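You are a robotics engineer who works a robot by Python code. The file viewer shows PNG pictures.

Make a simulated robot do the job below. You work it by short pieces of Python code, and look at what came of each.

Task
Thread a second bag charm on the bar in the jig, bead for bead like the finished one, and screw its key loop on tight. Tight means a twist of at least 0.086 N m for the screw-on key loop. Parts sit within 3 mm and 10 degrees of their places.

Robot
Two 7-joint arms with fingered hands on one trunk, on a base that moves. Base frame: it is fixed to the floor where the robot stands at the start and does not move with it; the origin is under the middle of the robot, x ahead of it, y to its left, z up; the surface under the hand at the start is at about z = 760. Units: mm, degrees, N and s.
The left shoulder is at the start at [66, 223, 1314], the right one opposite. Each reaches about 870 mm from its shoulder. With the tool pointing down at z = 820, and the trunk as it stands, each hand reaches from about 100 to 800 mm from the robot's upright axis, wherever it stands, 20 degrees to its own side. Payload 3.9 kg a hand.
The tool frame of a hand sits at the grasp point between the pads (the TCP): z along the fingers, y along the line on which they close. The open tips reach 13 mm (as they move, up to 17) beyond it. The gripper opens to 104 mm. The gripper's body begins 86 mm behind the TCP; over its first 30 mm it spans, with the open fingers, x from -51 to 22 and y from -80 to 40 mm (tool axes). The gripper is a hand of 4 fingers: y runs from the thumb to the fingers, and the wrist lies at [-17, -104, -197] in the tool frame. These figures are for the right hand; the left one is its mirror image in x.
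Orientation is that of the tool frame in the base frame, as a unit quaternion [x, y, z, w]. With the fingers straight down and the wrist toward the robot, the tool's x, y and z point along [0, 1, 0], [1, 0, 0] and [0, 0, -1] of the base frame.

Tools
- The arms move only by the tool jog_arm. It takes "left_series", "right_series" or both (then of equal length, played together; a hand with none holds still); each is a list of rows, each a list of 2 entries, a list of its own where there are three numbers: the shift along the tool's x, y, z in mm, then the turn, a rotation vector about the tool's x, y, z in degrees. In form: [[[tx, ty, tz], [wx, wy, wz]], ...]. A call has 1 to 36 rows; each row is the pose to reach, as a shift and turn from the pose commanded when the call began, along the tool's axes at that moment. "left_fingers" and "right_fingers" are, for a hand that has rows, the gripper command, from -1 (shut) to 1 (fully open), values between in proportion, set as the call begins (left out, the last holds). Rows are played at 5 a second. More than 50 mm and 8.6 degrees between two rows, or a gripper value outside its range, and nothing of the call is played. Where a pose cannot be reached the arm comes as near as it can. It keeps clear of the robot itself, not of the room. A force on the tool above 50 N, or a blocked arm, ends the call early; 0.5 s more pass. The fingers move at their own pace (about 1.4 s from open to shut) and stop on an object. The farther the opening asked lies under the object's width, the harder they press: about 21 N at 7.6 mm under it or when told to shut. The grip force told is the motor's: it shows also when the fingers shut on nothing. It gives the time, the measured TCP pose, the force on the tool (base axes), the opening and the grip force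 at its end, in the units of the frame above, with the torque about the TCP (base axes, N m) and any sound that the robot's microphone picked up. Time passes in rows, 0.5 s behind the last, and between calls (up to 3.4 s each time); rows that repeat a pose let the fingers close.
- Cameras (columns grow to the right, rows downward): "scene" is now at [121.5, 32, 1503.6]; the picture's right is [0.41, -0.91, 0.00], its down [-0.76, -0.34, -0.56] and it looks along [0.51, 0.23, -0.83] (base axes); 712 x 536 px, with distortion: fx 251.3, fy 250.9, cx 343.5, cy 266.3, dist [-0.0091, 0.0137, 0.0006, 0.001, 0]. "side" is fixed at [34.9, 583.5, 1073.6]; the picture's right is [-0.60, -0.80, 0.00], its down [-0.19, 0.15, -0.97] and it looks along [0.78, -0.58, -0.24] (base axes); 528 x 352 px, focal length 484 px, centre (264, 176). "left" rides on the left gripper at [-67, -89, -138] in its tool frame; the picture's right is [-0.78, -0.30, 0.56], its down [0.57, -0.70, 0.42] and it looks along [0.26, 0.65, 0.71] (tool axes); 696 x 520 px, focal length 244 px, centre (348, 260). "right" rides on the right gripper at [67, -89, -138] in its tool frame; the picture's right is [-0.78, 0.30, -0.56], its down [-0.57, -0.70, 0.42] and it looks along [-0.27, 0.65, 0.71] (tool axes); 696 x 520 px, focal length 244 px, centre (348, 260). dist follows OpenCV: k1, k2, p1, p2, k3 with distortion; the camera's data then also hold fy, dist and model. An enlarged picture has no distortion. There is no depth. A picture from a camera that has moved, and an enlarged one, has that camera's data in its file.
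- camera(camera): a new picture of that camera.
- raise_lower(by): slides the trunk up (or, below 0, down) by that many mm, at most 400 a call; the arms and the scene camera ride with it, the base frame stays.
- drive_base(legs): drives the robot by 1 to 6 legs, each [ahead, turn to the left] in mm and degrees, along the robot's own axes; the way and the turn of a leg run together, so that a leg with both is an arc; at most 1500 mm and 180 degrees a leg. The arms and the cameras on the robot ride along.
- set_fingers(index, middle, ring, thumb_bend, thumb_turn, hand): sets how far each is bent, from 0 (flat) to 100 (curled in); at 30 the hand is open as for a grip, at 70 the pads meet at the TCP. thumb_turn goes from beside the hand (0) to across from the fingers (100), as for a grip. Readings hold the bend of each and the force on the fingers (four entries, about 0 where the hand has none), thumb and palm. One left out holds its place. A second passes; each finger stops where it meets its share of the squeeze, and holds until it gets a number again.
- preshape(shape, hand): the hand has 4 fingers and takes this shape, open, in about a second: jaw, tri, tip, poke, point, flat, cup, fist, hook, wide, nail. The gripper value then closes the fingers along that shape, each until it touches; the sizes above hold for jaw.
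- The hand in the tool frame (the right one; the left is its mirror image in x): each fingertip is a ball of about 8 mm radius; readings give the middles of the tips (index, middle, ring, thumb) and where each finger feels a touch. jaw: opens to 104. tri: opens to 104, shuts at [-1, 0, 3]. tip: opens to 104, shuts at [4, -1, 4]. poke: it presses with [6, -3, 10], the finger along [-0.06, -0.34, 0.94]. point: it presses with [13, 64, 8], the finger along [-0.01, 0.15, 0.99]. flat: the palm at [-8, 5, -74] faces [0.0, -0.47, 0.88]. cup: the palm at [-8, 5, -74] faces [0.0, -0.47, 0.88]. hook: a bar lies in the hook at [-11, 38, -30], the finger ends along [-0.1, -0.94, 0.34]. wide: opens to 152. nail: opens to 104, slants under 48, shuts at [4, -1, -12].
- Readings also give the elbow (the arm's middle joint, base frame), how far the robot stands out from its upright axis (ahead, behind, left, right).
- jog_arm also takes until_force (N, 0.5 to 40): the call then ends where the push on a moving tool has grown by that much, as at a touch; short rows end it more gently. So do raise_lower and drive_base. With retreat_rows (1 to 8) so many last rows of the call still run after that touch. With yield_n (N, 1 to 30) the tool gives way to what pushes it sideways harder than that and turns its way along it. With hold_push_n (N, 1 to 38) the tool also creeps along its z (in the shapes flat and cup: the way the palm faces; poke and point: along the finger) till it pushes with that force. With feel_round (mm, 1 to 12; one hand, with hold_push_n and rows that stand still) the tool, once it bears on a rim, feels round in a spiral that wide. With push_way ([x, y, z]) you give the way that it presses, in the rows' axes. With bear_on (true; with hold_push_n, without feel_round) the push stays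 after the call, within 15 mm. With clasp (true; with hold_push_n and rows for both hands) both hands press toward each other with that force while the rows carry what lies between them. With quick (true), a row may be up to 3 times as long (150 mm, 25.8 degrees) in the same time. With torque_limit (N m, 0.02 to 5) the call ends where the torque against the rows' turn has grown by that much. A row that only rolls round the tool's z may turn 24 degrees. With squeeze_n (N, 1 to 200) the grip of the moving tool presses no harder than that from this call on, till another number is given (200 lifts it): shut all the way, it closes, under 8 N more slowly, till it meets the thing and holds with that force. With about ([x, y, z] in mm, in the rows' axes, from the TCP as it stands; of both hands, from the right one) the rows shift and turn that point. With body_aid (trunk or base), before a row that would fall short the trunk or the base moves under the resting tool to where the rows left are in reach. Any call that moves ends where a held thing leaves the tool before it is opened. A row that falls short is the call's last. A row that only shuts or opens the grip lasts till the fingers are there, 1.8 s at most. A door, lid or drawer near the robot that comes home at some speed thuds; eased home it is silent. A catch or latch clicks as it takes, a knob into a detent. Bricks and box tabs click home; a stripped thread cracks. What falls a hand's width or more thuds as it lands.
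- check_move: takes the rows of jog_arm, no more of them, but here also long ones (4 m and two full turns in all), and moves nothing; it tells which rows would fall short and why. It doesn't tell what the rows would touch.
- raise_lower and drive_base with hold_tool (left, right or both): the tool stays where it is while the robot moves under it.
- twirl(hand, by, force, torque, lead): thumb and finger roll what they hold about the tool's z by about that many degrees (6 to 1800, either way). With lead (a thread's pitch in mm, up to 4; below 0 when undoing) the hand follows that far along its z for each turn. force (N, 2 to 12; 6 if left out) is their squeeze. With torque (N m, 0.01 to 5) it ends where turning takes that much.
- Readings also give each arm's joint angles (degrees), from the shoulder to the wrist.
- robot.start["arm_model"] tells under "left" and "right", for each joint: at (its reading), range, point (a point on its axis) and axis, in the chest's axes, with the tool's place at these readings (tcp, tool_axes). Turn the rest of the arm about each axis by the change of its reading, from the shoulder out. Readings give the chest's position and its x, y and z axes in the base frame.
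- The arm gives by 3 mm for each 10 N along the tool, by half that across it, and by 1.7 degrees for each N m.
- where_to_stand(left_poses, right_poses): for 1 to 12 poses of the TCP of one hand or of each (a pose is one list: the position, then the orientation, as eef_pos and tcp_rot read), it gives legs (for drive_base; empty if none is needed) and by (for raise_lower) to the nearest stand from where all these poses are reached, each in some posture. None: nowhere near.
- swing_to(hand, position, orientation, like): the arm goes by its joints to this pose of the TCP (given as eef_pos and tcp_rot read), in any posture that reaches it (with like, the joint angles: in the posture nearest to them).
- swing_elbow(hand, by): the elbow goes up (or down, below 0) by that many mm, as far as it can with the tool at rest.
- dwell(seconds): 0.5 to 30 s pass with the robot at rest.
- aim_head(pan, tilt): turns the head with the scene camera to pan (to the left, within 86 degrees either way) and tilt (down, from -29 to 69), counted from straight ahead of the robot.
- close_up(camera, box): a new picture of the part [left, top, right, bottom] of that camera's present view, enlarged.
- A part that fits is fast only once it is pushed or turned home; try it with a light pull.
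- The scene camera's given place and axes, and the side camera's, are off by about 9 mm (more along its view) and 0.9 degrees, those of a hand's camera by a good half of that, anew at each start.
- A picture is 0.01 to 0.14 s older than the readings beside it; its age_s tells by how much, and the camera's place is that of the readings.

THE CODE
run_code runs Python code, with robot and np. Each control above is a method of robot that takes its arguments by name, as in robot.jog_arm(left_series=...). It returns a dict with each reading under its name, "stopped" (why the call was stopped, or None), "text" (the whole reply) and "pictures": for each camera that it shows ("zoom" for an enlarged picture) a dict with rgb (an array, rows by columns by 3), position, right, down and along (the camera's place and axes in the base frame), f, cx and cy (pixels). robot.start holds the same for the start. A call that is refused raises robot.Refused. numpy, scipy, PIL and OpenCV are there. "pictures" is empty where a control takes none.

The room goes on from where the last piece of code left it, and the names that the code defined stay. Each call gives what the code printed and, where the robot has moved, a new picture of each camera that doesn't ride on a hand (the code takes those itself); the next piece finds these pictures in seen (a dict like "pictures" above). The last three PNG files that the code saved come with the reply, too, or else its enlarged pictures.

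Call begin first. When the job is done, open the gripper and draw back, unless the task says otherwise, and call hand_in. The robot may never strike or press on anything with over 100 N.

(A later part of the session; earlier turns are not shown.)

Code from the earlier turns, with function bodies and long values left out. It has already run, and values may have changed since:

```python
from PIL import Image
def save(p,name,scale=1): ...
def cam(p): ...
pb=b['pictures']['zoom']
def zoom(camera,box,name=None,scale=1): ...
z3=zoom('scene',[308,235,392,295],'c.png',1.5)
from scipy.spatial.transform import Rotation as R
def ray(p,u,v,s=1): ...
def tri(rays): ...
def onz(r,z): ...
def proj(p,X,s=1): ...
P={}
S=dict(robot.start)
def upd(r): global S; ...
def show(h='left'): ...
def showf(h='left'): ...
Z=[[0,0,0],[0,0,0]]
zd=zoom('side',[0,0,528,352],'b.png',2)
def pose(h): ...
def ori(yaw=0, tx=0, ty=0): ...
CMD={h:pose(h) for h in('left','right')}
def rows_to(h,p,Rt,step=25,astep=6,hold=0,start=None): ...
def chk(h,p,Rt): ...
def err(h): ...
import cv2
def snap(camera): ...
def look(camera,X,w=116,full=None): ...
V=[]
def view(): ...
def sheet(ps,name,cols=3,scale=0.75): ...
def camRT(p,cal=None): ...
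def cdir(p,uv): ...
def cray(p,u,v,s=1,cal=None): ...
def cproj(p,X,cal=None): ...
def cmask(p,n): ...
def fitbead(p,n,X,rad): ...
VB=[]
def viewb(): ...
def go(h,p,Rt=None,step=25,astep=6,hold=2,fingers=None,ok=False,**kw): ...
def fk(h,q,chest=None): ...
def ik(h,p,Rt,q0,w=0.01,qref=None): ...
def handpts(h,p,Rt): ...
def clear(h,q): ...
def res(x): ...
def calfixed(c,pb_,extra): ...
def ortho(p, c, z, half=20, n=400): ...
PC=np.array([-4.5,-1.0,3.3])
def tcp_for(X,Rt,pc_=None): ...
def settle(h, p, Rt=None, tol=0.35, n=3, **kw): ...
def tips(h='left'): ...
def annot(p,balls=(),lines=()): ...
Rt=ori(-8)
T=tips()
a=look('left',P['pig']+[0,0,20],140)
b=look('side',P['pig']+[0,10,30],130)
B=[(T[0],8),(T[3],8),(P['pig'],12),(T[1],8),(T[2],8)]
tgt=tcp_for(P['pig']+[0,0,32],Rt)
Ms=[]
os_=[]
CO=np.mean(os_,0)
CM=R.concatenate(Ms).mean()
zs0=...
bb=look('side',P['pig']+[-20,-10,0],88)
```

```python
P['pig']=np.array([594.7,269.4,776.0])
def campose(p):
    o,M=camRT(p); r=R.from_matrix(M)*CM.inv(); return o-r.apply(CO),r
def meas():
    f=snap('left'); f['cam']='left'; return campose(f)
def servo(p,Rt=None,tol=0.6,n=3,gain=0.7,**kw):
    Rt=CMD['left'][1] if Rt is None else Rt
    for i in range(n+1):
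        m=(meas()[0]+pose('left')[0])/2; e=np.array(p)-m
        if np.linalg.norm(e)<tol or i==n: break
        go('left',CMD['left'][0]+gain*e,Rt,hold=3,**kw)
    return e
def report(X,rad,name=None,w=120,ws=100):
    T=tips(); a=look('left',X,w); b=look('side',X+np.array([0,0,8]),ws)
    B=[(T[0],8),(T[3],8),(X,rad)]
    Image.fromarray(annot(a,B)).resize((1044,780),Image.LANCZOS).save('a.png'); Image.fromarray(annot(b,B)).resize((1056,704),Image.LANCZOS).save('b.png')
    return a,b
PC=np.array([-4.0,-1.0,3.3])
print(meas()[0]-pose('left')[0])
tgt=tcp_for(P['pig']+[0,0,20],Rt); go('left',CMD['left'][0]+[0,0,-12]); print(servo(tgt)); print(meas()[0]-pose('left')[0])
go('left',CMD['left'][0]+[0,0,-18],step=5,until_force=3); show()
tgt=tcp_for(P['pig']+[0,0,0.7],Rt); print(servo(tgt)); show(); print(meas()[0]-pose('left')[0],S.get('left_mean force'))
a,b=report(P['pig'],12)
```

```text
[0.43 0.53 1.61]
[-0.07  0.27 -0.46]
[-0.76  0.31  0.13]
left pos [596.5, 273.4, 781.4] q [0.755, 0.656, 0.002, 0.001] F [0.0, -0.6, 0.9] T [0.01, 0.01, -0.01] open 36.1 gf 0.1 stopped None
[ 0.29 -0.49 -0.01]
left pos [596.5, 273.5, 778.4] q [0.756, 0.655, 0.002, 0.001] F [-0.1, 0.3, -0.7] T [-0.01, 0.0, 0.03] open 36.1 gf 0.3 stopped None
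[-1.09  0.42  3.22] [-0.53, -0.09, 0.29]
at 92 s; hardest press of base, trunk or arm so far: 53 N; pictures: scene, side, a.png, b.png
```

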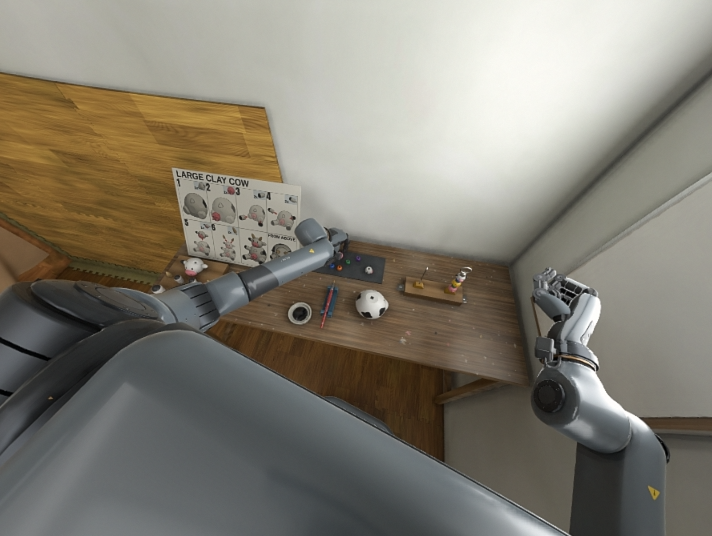

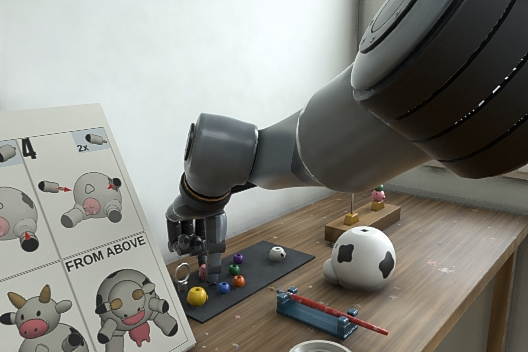

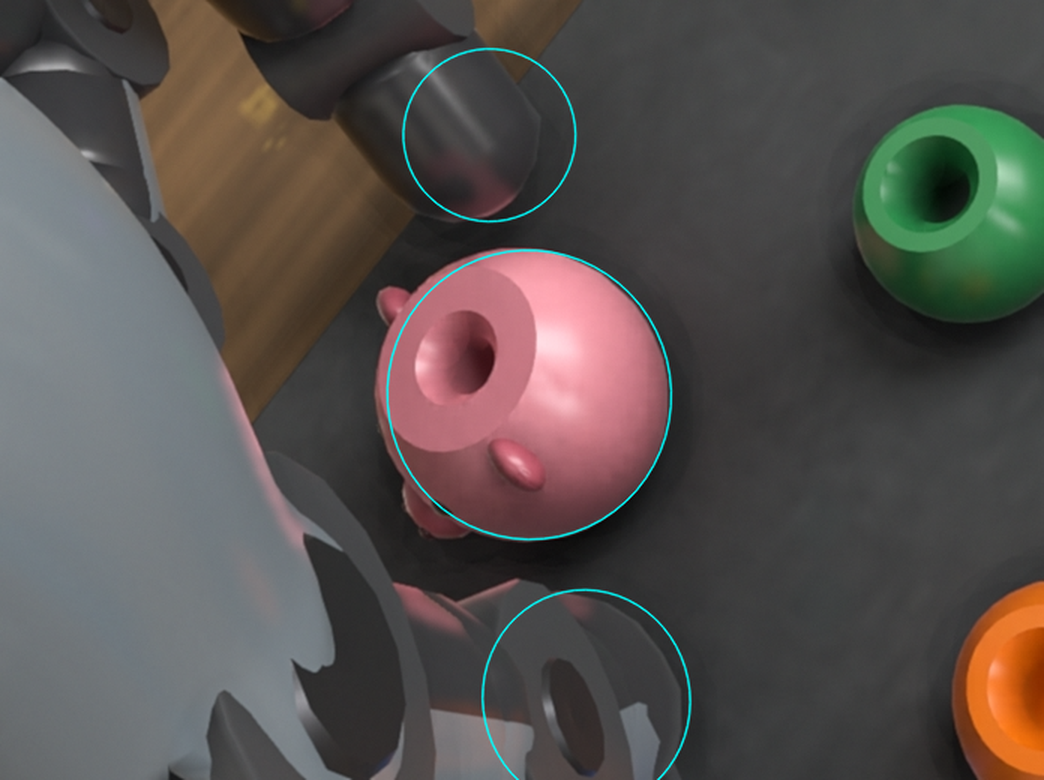

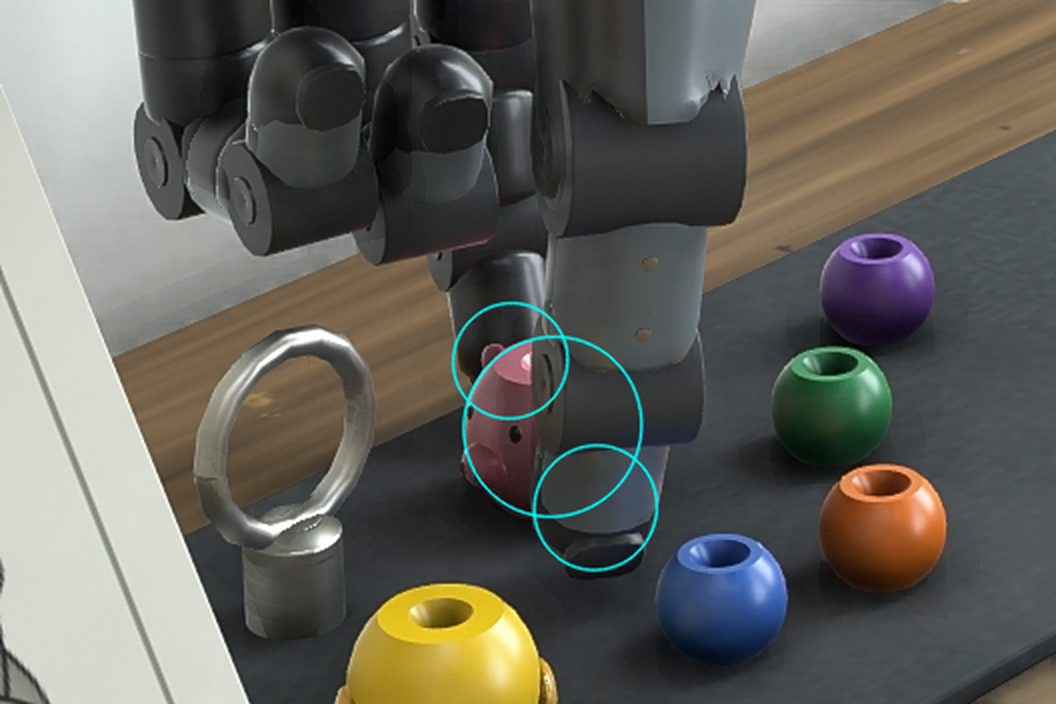

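```python
def grip(g=-1,sq=None,n=8,h='left'):
    a={h+'_series':[Z]*n,h+'_fingers':g}
    if sq: a['squeeze_n']=sq
    return upd(robot.jog_arm(**a))
r=grip(-1,5,10); show(); showf(); print(r['text'][:1500])
a,b=report(P['pig'],12)
```

```text
left pos [596.5, 273.6, 778.3] q [0.755, 0.656, 0.002, 0.001] F [-0.5, -1.3, -0.9] T [0.01, -0.03, 0.01] open 17.8 gf 5.2 stopped None
left tip open 17.8 bend [65.0, 100.0, 100.0, 62.0, 100.0] tips [[-7.9, 15.0, 3.7], [10.8, -2.2, -56.3], [29.5, -4.9, -62.6], [0.8, -18.5, 2.8]] ff [4.9, 0.0, 0.0, 0.0, 5.1, 0.0]
clock: 94.6
left_eef_pos: [596.5, 273.6, 778.3]
left_tcp_rot: [0.755, 0.656, 0.002, 0.001]
left_force: [-0.5, -1.3, -0.9]
left_mean force: [0.01, 0.08, -0.15]
left_wrist_torque: [0.01, -0.03, 0.01]
left_opening: 17.8
left_gripper_force: 5.2
left_shape: tip
left_bend: [65.0, 100.0, 100.0, 62.0, 100.0]
left_finger forces: [4.9, 0.0, 0.0, 0.0, 5.1, 0.0]
left_fingertips: [[-7.9, 15.0, 3.7], [10.8, -2.2, -56.3], [29.5, -4.9, -62.6], [0.8, -18.5, 2.8]]
left_touch: [[-6.9, 8.1, 4.3], -, -, [-0.4, -11.8, 3.1]]
left_joint angles: [13.7, 33.4, -33.0, 77.8, 21.8, -39.0, 24.5]
left_elbow: [165.0, 362.4, 1076.4]
right_eef_pos: [500.6, -196.3, 1089.3]
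right_tcp_rot: [0.72, 0.423, 0.55, -0.034]
right_force: [0.0, -0.4, -0.1]
right_mean force: [0.07, -0.02, 0.1]
right_wrist_torque: [0.01, -0.01, -0.02]
right_opening: 0.0
right_gripper_force: 0.1
right_shape: fist
right_bend: [99.0, 100.0, 100.0, 85.0, 84.0]
right_finger forces: [0.0, 0.0, 0.0, 0.1, 0.0, 0.1]
right_fingertips: [[8.6, -5.6, -55.9], [-11.3, -6.4, -56.8], [-30.3, -10.3, -61.2], [20.0, 15.6, -18.3]]
right_joint angles: [-29.9, 12.7, 3.2, 130.4, -151.8, 15.5, -137.7]
right_elbow: [-56.2, -281.6, 1056.4]
left joints allow a turn about the tool's z of: [70.0, -110.0]
trunk travel left (down, up): [-766.0, 174.0]
robot x, y, heading: [0.6, 1.0, 0.0]
stands out: [643.0, 235.0, 443.0, 345.0]
chest position: [0.1, -0.8, 1312.6]
chest axes: [[1.0, 0.0023, -0.0001], [-0.0023, 1.0, 0.0], [0.0001, 0.0, 1.0]]
head pan, tilt: [24.1, 56.2]
har
at 95 s; hardest press of base, trunk or arm so far: 53 N; pictures: scene, side, a.png, b.png
```

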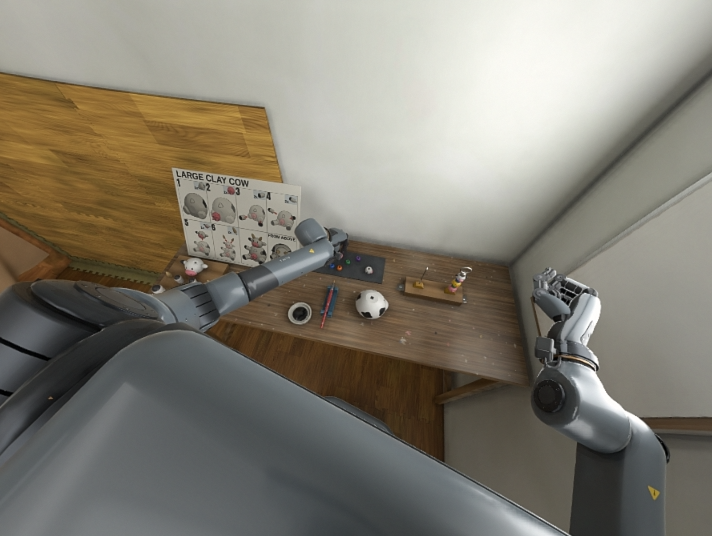

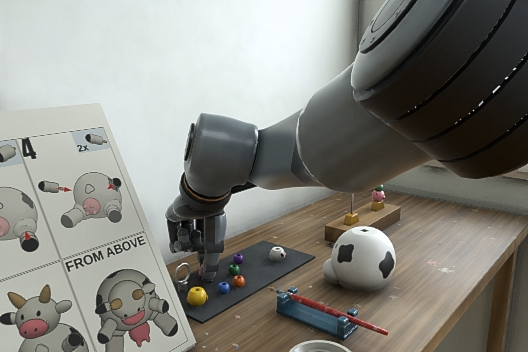

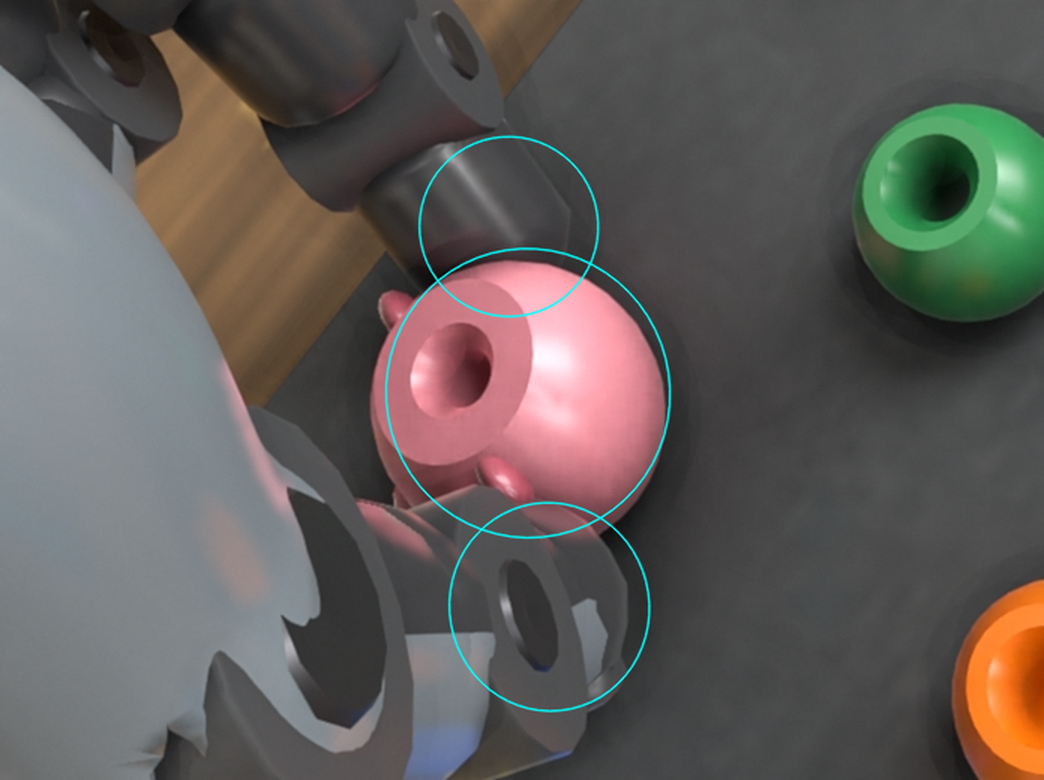

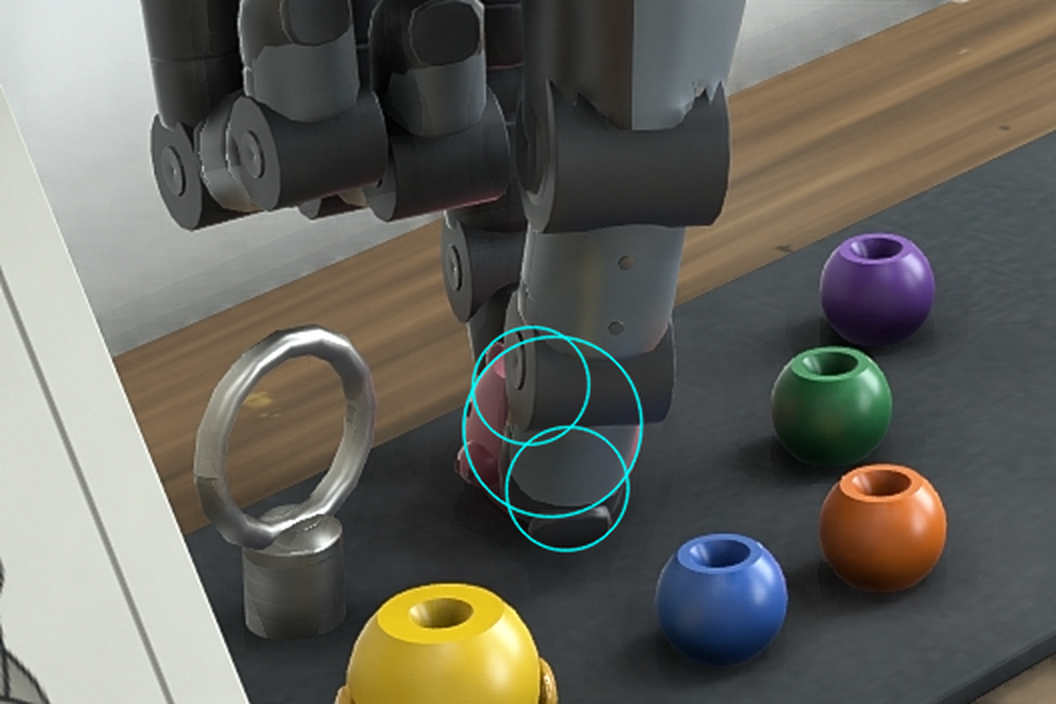

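```python
go('left',CMD['left'][0]+[0,0,40],step=6); showf()
go('left',CMD['left'][0]+[0,0,125],step=20); showf()
Rb=ori(0)
X=P['tip']+[0,0,10+20]
go('left',tcp_for(X+[0,0,12],Rb),Rb,step=20); go('left',tcp_for(X,Rb),Rb,step=6); show(); showf(); print(S['left_joint angles'],S['left_elbow'])
def held(pc_=None):
    p,r=pose('left'); return p+r.apply(PC if pc_ is None else pc_)
def three(X,rad=None,lines=()):
    a=look('left',X+[0,0,-10],116); b=look('side',X+[0,0,-8],88); c=look('scene',X+[0,0,-15],60)
    B=[(X,rad)] if rad else []
    L=[(P['tip'],P['barbot'])]+list(lines)
    Image.fromarray(annot(a,B,L)).resize((1044,780),Image.LANCZOS).save('a.png'); Image.fromarray(annot(b,B,L)).resize((1056,704),Image.LANCZOS).save('b.png'); Image.fromarray(annot(c,B,L)).save('c.png')
    return a,b,c
a,b,c=three(held(),12)
```

```text
left tip open 17.2 bend [65.0, 100.0, 100.0, 63.0, 100.0] tips [[-7.9, 15.0, 3.7], [10.8, -2.2, -56.3], [29.5, -4.9, -62.6], [0.2, -18.2, 3.6]] ff [4.8, 0.1, 0.0, 0.0, 5.1, 0.0]
left tip open 16.8 bend [65.0, 100.0, 100.0, 63.0, 100.0] tips [[-7.9, 15.0, 3.7], [10.8, -2.2, -56.3], [29.5, -4.9, -62.6], [0.2, -18.2, 3.6]] ff [5.0, 0.1, 0.0, 0.0, 5.1, 0.1]
left pos [585.6, -12.3, 930.8] q [0.708, 0.706, -0.001, 0.001] F [0.0, 0.0, -0.6] T [0.03, 0.02, -0.01] open 17.3 gf 5.5 stopped None
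left tip open 17.3 bend [65.0, 100.0, 100.0, 63.0, 100.0] tips [[-7.9, 15.0, 3.7], [10.8, -2.2, -56.3], [29.5, -4.9, -62.6], [0.2, -18.2, 3.6]] ff [4.7, 0.0, 0.0, 0.0, 5.0, 0.0]
[29.6, 12.1, -48.6, 89.7, -0.5, -77.3, 57.6] [238.2, 247.5, 1071.7]
at 103 s; hardest press of base, trunk or arm so far: 53 N; pictures: scene, side, a.png, b.png, c.png
```

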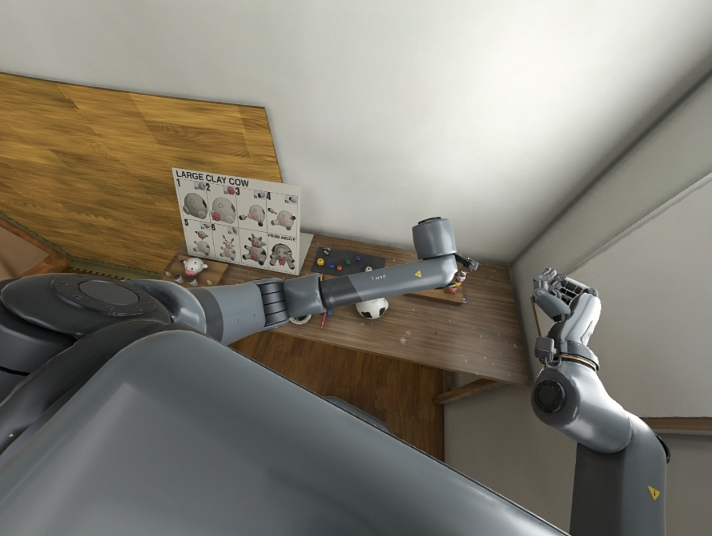

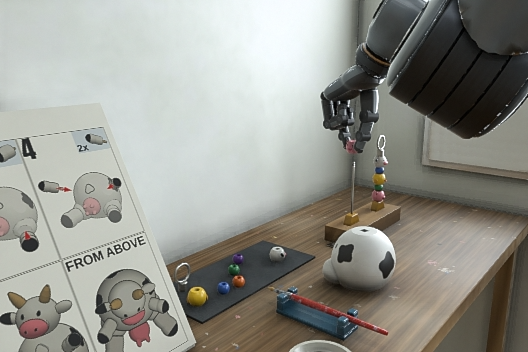

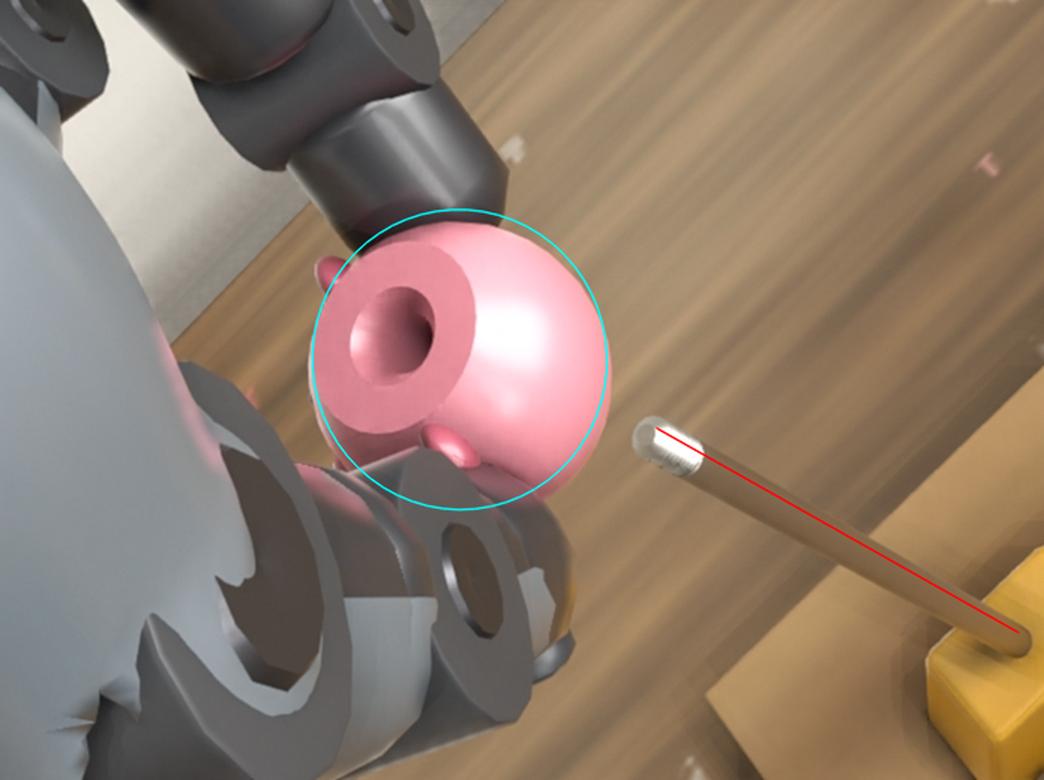

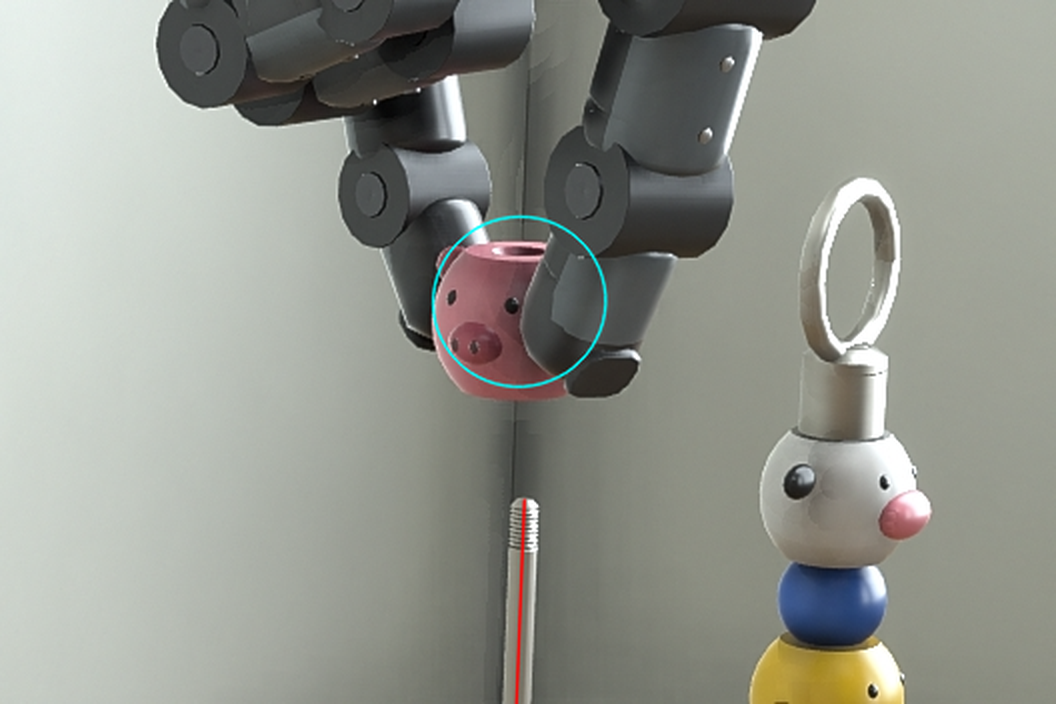

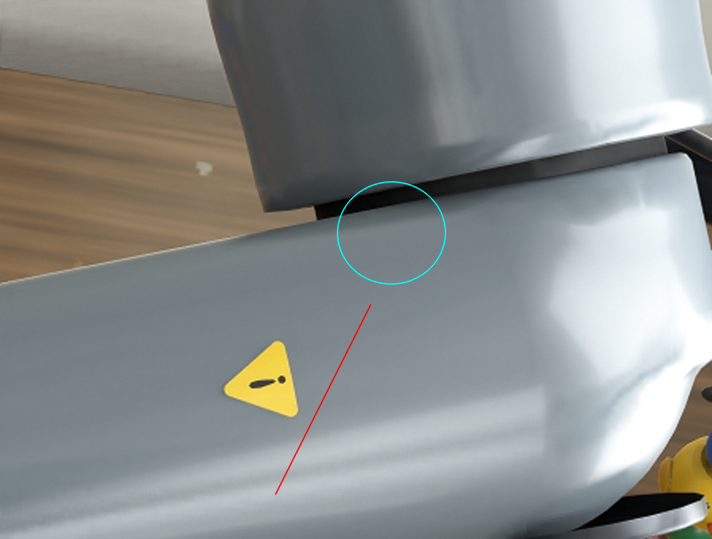

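```python
def offs(views,X):
    # views: (pic, scale, bar tip px, bar low px, [bead px...]); gives the level shift that puts the bead on the bar's line
    A=[];bv=[]
    for p,sc,t,l,pts in views:
        o,d1=cray(p,*t,sc); _,d2=cray(p,*l,sc); n=np.cross(d1,d2); n/=np.linalg.norm(n)
        es=[float(cray(p,*u,sc)[1]@n*np.linalg.norm(X-o)) for u in pts]; print(p['cam'],'n',n,'off',np.round(es,2))
        A.append(n[:2]); bv.append(-np.mean(es))
    return np.r_[np.linalg.lstsq(np.array(A),np.array(bv),rcond=None)[0],0]
d=offs([(a,1.5,(647,437),(1017,640),[(392,335),(459,372)]),(b,2,(524,500),(517,700),[(520,250),(517,320)])],held()); print(d)
Xc,e=tri([cray(a,459,372,1.5),cray(b,517,320,2)]); print(Xc,e,held())
def two(X,name='a.png',wl=90,ws=60):
    a=look('left',X,116); b=look('side',X,88)
    Image.fromarray(np.asarray(a['rgb']).astype(np.uint8)).resize((1044,780),Image.LANCZOS).save('a.png'); Image.fromarray(np.asarray(b['rgb']).astype(np.uint8)).resize((1056,704),Image.LANCZOS).save('b.png')
    return a,b
go('left',CMD['left'][0]+d+[0,0,-(Xc[2]-10-P['tip'][2]-4)],step=4,hold=4); show()
a,b=two(P['tip']+[0,0,0])
```

```text
left n [-0.56  0.83 -0.  ] off [2.69 2.69]
side n [ 0.74  0.67 -0.  ] off [1.77 1.85]
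[ 0.3  -3.04  0.  ]
[584.3  -15.22 925.31] [0.46, 0.46] [584.59 -16.31 927.51]
left pos [586.0, -14.4, 917.4] q [0.708, 0.706, -0.001, 0.001] F [-0.6, 0.3, -0.1] T [0.01, 0.02, 0.0] open 17.3 gf 5.1 stopped None
at 105 s; hardest press of base, trunk or arm so far: 53 N; pictures: scene, side, a.png, b.png
```

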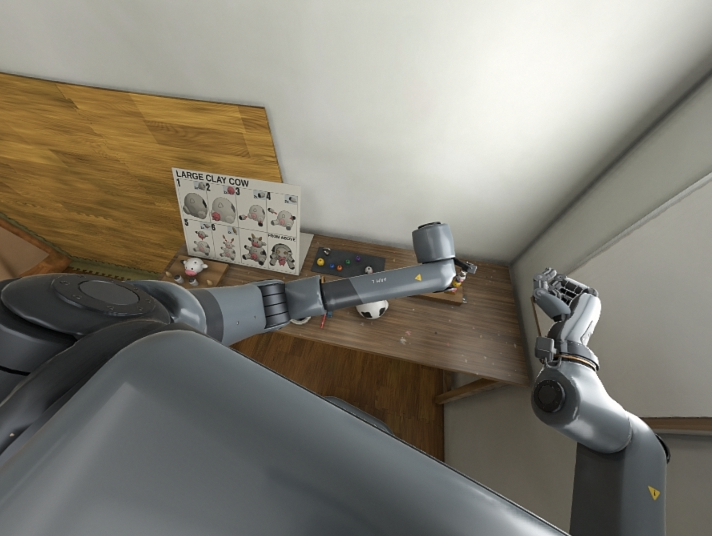

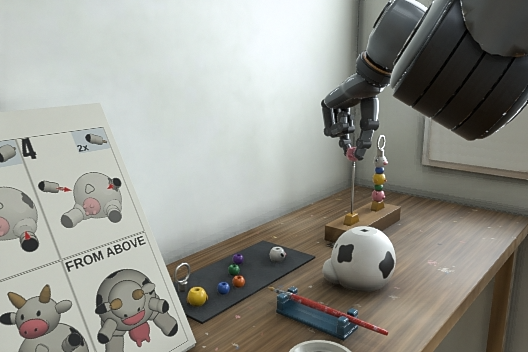

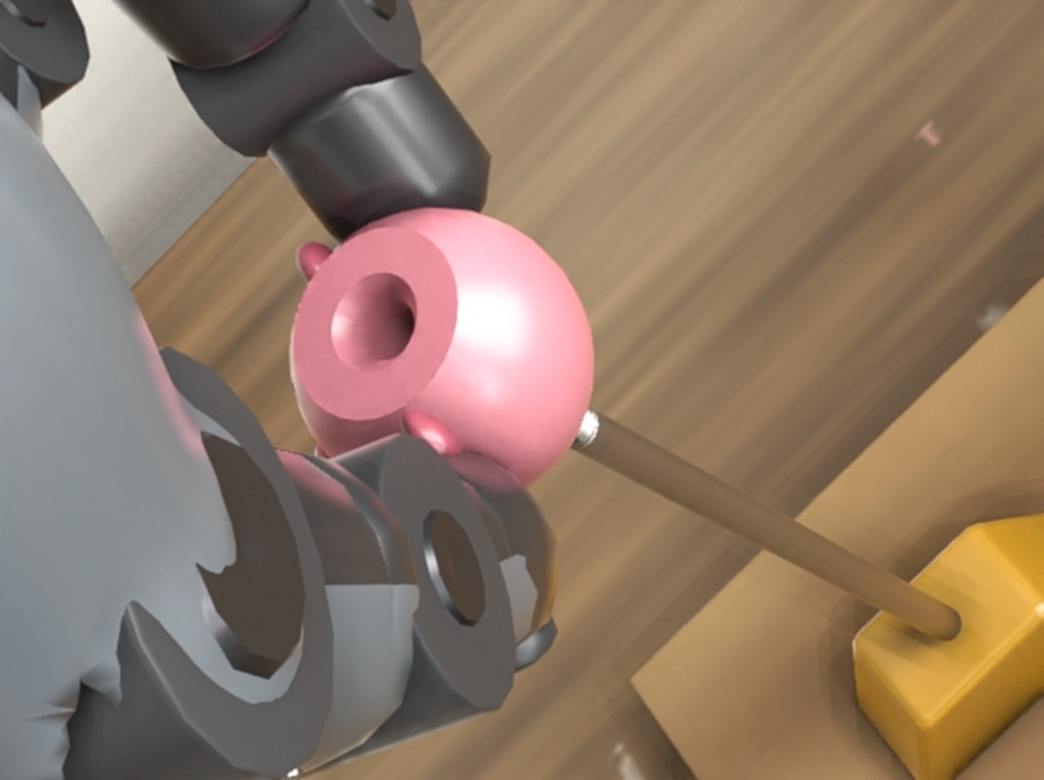

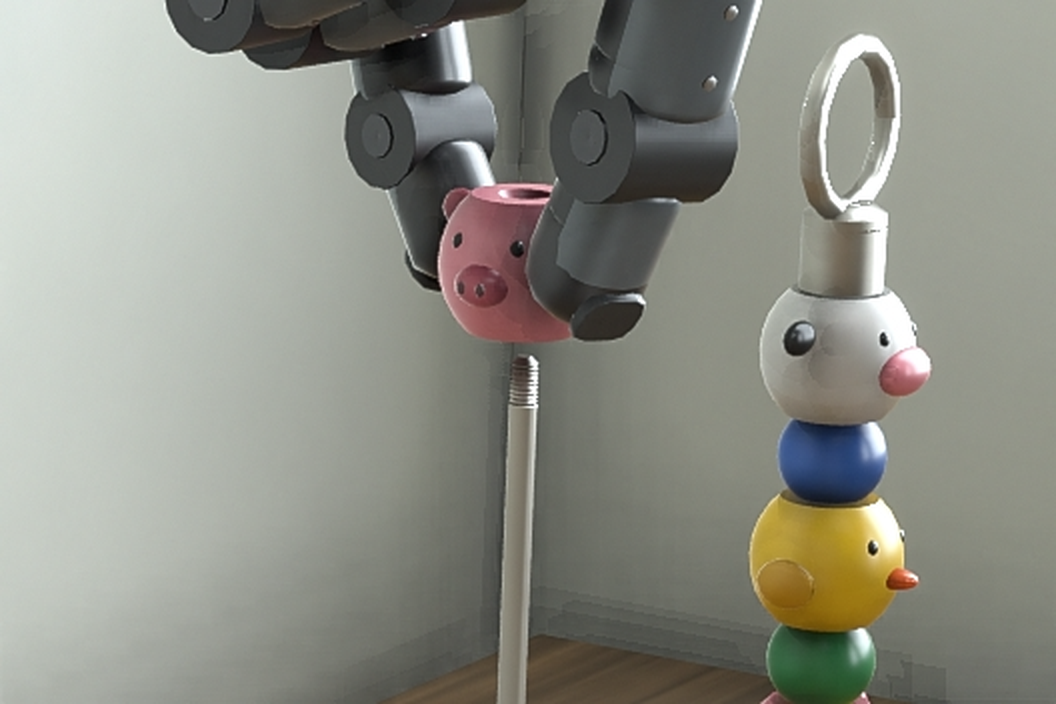

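```python
d=offs([(a,1.5,(588,429),(945,622),[(374,321),(441,358)]),(b,2,(525,358),(512,700),[(527,192),(523,262)])],held()); print(d)
go('left',CMD['left'][0]+d*0.8,hold=2)
r=go('left',CMD['left'][0]+[0,0,-12],step=1.5,until_force=3,ok=True); show(); showf()
if not r['stopped']:
    r=go('left',CMD['left'][0]+[0,0,-16],step=2,until_force=3,ok=True,hold=3); show(); showf(); print(S.get('left_mean force'))
a,b=two(P['tip']+[0,0,-8])
```

```text
left n [-0.57  0.82  0.  ] off [0.55 0.6 ]
side n [0.74 0.67 0.  ] off [0.6  0.79]
[-0.19 -0.83  0.  ]
left pos [584.7, -17.1, 907.6] q [0.708, 0.706, -0.001, 0.001] F [0.7, -0.4, -0.2] T [-0.01, -0.02, -0.02] open 17.3 gf 4.7 stopped None
left tip open 17.3 bend [65.0, 100.0, 100.0, 63.0, 100.0] tips [[-7.9, 15.0, 3.7], [10.8, -2.2, -56.3], [29.5, -4.9, -62.6], [0.2, -18.2, 3.6]] ff [4.7, 0.1, 0.0, 0.0, 5.1, 0.0]
left pos [584.4, -16.9, 890.5] q [0.708, 0.706, -0.001, 0.001] F [0.0, -0.3, 0.0] T [0.0, 0.02, 0.01] open 17.3 gf 4.7 stopped None
left tip open 17.3 bend [65.0, 100.0, 100.0, 63.0, 100.0] tips [[-7.9, 15.0, 3.7], [10.8, -2.2, -56.3], [29.5, -4.9, -62.6], [0.2, -18.2, 3.6]] ff [4.7, 0.0, 0.0, 0.0, 5.0, 0.0]
[-0.03, -0.43, -0.42]
at 111 s; hardest press of base, trunk or arm so far: 53 N; pictures: scene, side, a.png, b.png
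```

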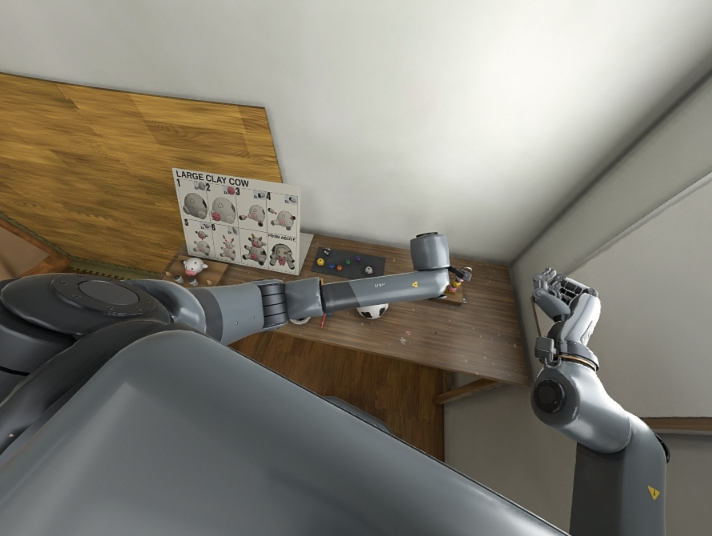

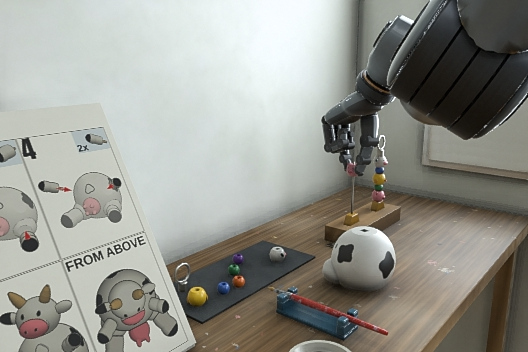

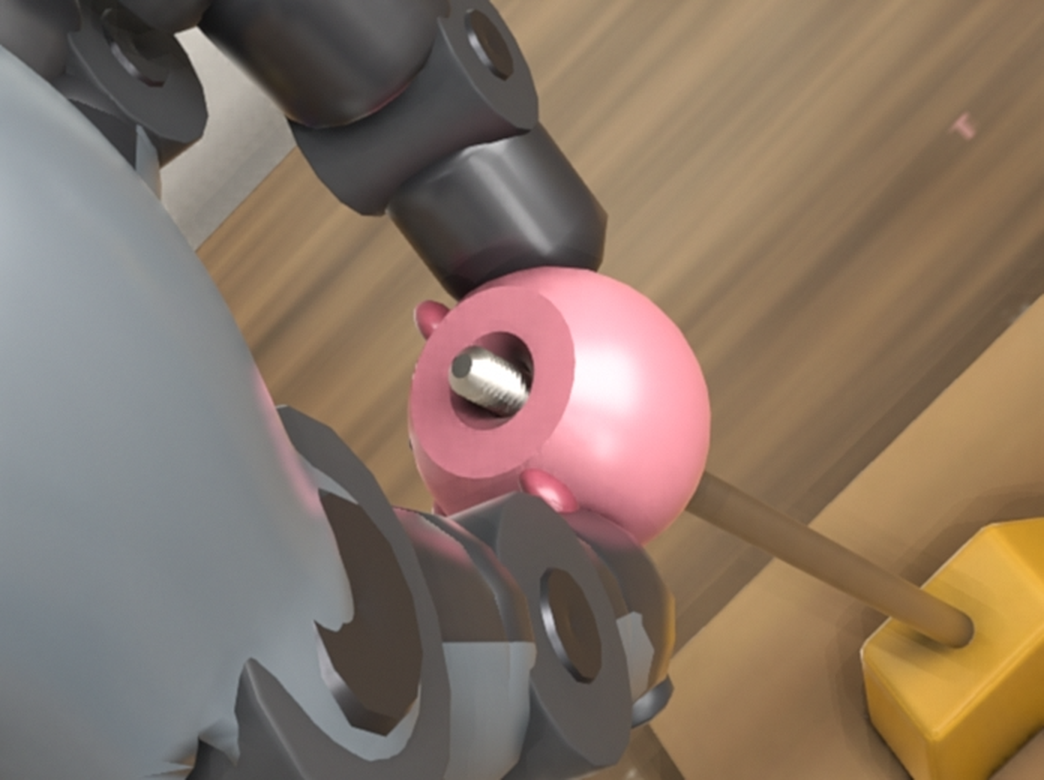

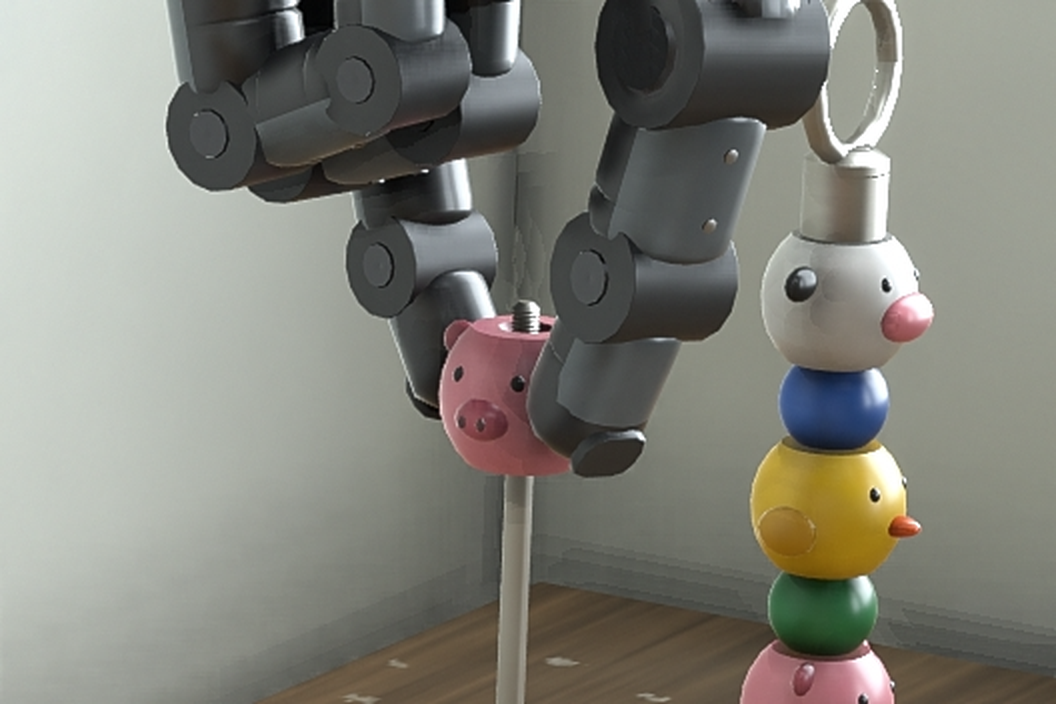

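```python
def about_rows(h,C,ang,dz=0,n=None,hold=2):
    # turn about the upright line through C, sinking by dz
    p0,r0=CMD[h]; n=n or int(np.ceil(max(abs(ang)/3,abs(dz)/3,1))); rows=[]
    for i in range(1,n+1):
        Rz=R.from_euler('z',ang*i/n,degrees=True); p=C+Rz.apply(p0-C)+[0,0,dz*i/n]; rt=Rz*r0
        rows.append([r0.inv().apply(p-p0).tolist(),(r0.inv()*rt).as_rotvec(degrees=True).tolist()])
    return rows+[rows[-1]]*hold,p,rt
def turn(C,ang,dz=0,h='left',n=None,hold=2,**kw):
    rows,p,rt=about_rows(h,C,ang,dz,n,hold); r=upd(robot.jog_arm(**{h+'_series':rows},**kw))
    pm,rm=pose(h)
    if r['stopped'] is None and np.linalg.norm(pm-p)<6: CMD[h]=(p,rt)
    else: CMD[h]=(pm,rm); print('!! stopped/short',r['stopped'],pm,p)
    return r
PCh=np.array([-3.0,-0.5,5.5]); C=CMD['left'][0]+CMD['left'][1].apply(PCh)
print(CMD['left'][0],pose('left')[0],meas()[0],C)
for ang,dz in((45,0),(60,-30),(88,0),(88,-35)):
    rows,p,rt=about_rows('left',C,ang,dz,12); print(ang,dz,robot.check_move(left_series=rows)['text'][:600])
    q,e=ik('left',p,rt,S['left_joint angles']); print(q,e,fk('left',q)[2][[3,5]])
```

```text
[586.18 -19.13 890.7 ] [584.4 -16.9 890.5] [585.51 -15.71 891.13] [585.68 -22.13 885.2 ]
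45 0 every row is in reach
left fingertips at the last pose, as now bent (base frame): [[599.0, -12.0, 887.0], [574.0, -11.0, 946.0], [558.0, 1.0, 953.0], [570.0, -30.0, 887.0]]
[ 35.78  -3.79 -48.83  64.21 -11.68 -94.54  98.82] 0.0025711049533179383 [[ 250.9   161.25 1087.53]
 [ 498.24  -81.55 1087.33]]
60 -30 every row is in reach
left fingertips at the last pose, as now bent (base frame): [[597.0, -9.0, 857.0], [572.0, -14.0, 916.0], [554.0, -7.0, 923.0], [574.0, -33.0, 857.0]]
[ 41.3   -9.61 -48.72  48.4   -7.68 -95.49 114.19] 0.004653141905215631 [[ 261.84  127.97 1107.53]
 [ 516.59 -102.15 1057.33]]
88 0 every row is in reach
left fingertips at the last pose, as now bent (base frame): [[590.0, -4.0, 887.0], [571.0, -21.0, 946.0], [552.0, -23.0, 953.0], [581.0, -37.0, 888.0]]
[  57.99  -17.23  -45.55   27.09    9.56 -103.16  137.24] 0.015062996767853307 [[ 290.36   76.34 1170.61]
 [ 562.24 -125.21 1087.33]]
88 -35 every row is in reach
left fingertips at the last pose, as now bent (base frame): [[591.0, -4.0, 852.0], [571.0, -21.0, 911.0], [552.0, -23.0, 918.0], [581.0, -37.0, 853.0]]
[  72.84  -16.28 -109.56   20.86   82.13  -88.94  146.23] 1.0368425455928567 [[ 302.24   65.42 1199.76]
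 [ 561.02 -124.21 1052.87]]
at 111 s; hardest press of base, trunk or arm so far: 53 N; pictures: scene, side
```

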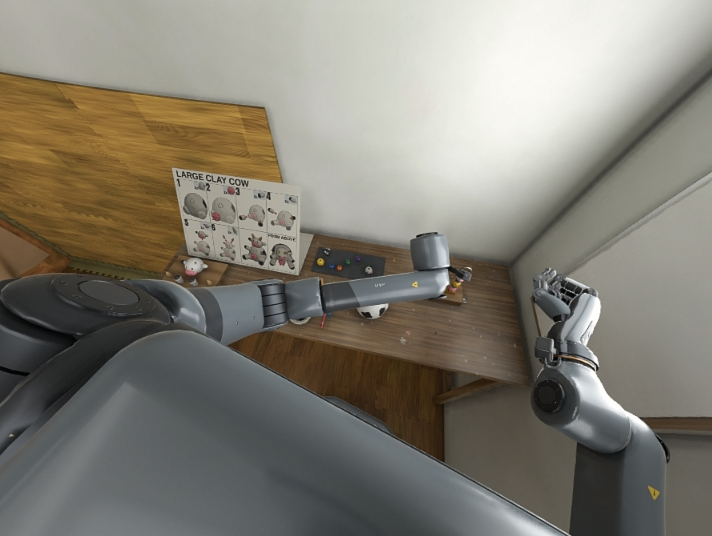

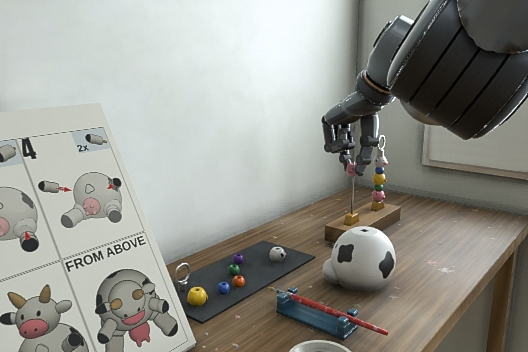

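```python
r=turn(C,25,-20,n=14,until_force=3.5,hold=3); show(); print(S.get('left_mean force'))
if not r['stopped']:
    r=go('left',CMD['left'][0]+[0,0,-30],step=2.5,until_force=3,ok=True,hold=3); show(); showf(); print(S.get('left_mean force'))
a=look('left',held()+[0,0,25],200); b=look('side',held()+[0,0,20],150); save(a,'a.png',1.5); save(b,'b.png',2)
```

```text
left pos [584.4, -16.6, 871.0] q [0.539, 0.843, -0.002, 0.002] F [0.2, -0.3, -0.8] T [0.0, 0.01, -0.01] open 17.2 gf 4.9 stopped None
[-0.26, -0.28, -0.02]
left pos [585.2, -16.3, 840.0] q [0.539, 0.843, -0.002, 0.002] F [-0.5, 1.5, 0.1] T [0.01, -0.01, 0.0] open 17.2 gf 4.9 stopped None
left tip open 17.2 bend [65.0, 100.0, 100.0, 63.0, 100.0] tips [[-7.9, 15.0, 3.7], [10.8, -2.2, -56.3], [29.5, -4.9, -62.6], [0.2, -18.2, 3.6]] ff [4.6, 0.1, 0.0, 0.0, 5.0, 0.0]
[-0.08, 0.46, -0.32]
at 118 s; hardest press of base, trunk or arm so far: 53 N; pictures: scene, side, a.png, b.png
```

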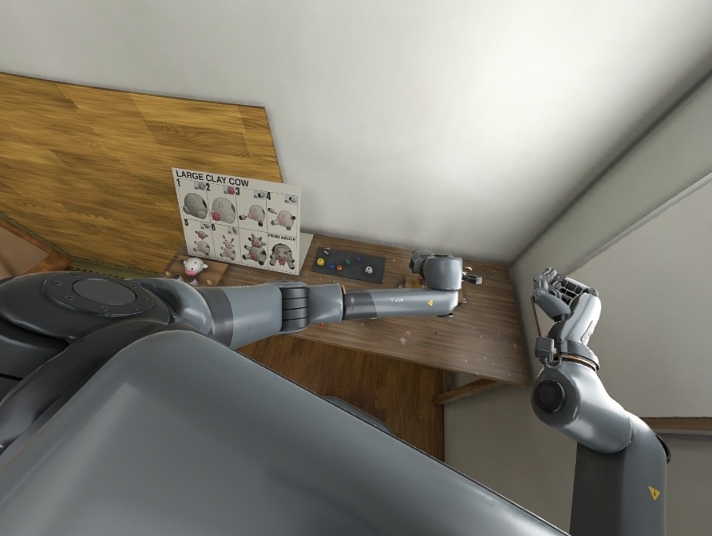

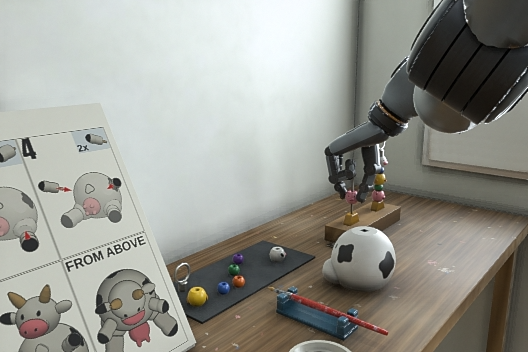

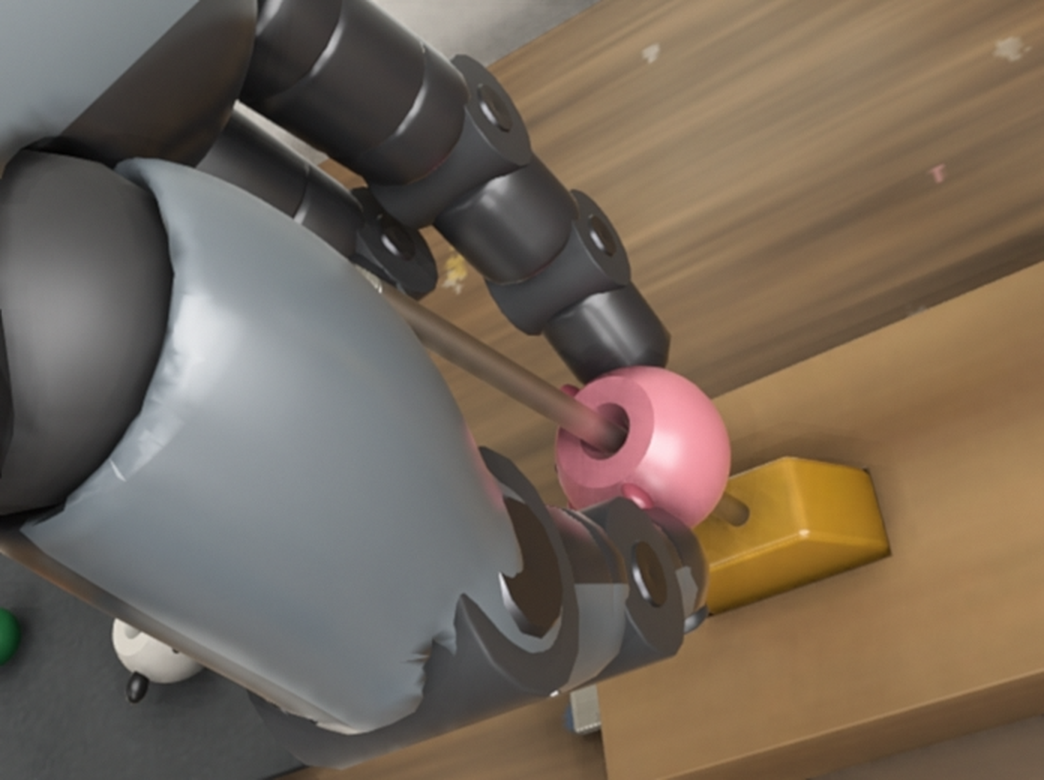

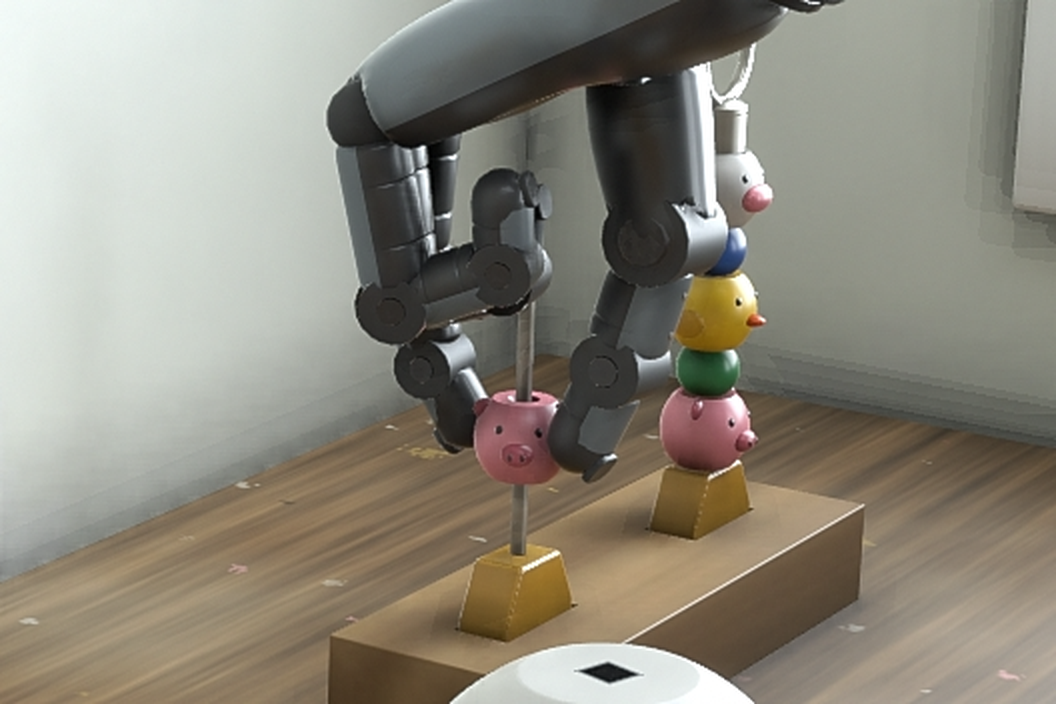

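```python
r=go('left',CMD['left'][0]+[0,0,-10],step=1.5,until_force=2.5,ok=True,hold=3); show(); showf(); print(S.get('left_mean force'))
r=grip(-0.28,None,6); show(); showf(); print([l for l in r['text'].split('\n') if 'sound' in l or 'hear' in l])
a=look('left',held()+[0,0,5],160); b=look('side',held()+[0,0,20],150); save(a,'a.png',1.5); save(b,'b.png',2)
```

```text
left pos [584.5, -17.3, 831.8] q [0.539, 0.843, -0.002, 0.002] F [-0.2, 0.9, 0.7] T [0.01, -0.01, -0.01] open 17.2 gf 4.9 stopped None
left tip open 17.2 bend [65.0, 100.0, 100.0, 63.0, 100.0] tips [[-7.9, 15.0, 3.7], [10.8, -2.2, -56.3], [29.5, -4.9, -62.6], [0.2, -18.2, 3.6]] ff [4.6, 0.0, 0.1, 0.0, 5.1, 0.0]
[0.28, 0.01, 0.08]
left pos [584.5, -17.3, 831.9] q [0.539, 0.843, -0.002, 0.002] F [0.7, 0.1, 0.5] T [0.02, 0.02, -0.05] open 36.1 gf 0.1 stopped None
left tip open 36.1 bend [56.0, 93.0, 95.0, 56.0, 100.0] tips [[-9.3, 24.9, 4.1], [11.7, -3.3, -45.1], [29.9, -7.4, -53.5], [-0.4, -26.3, 2.9]] ff [0.0, 0.0, 0.1, 0.1, 0.0, 0.1]
[]
at 122 s; hardest press of base, trunk or arm so far: 53 N; pictures: scene, side, a.png, b.png
```

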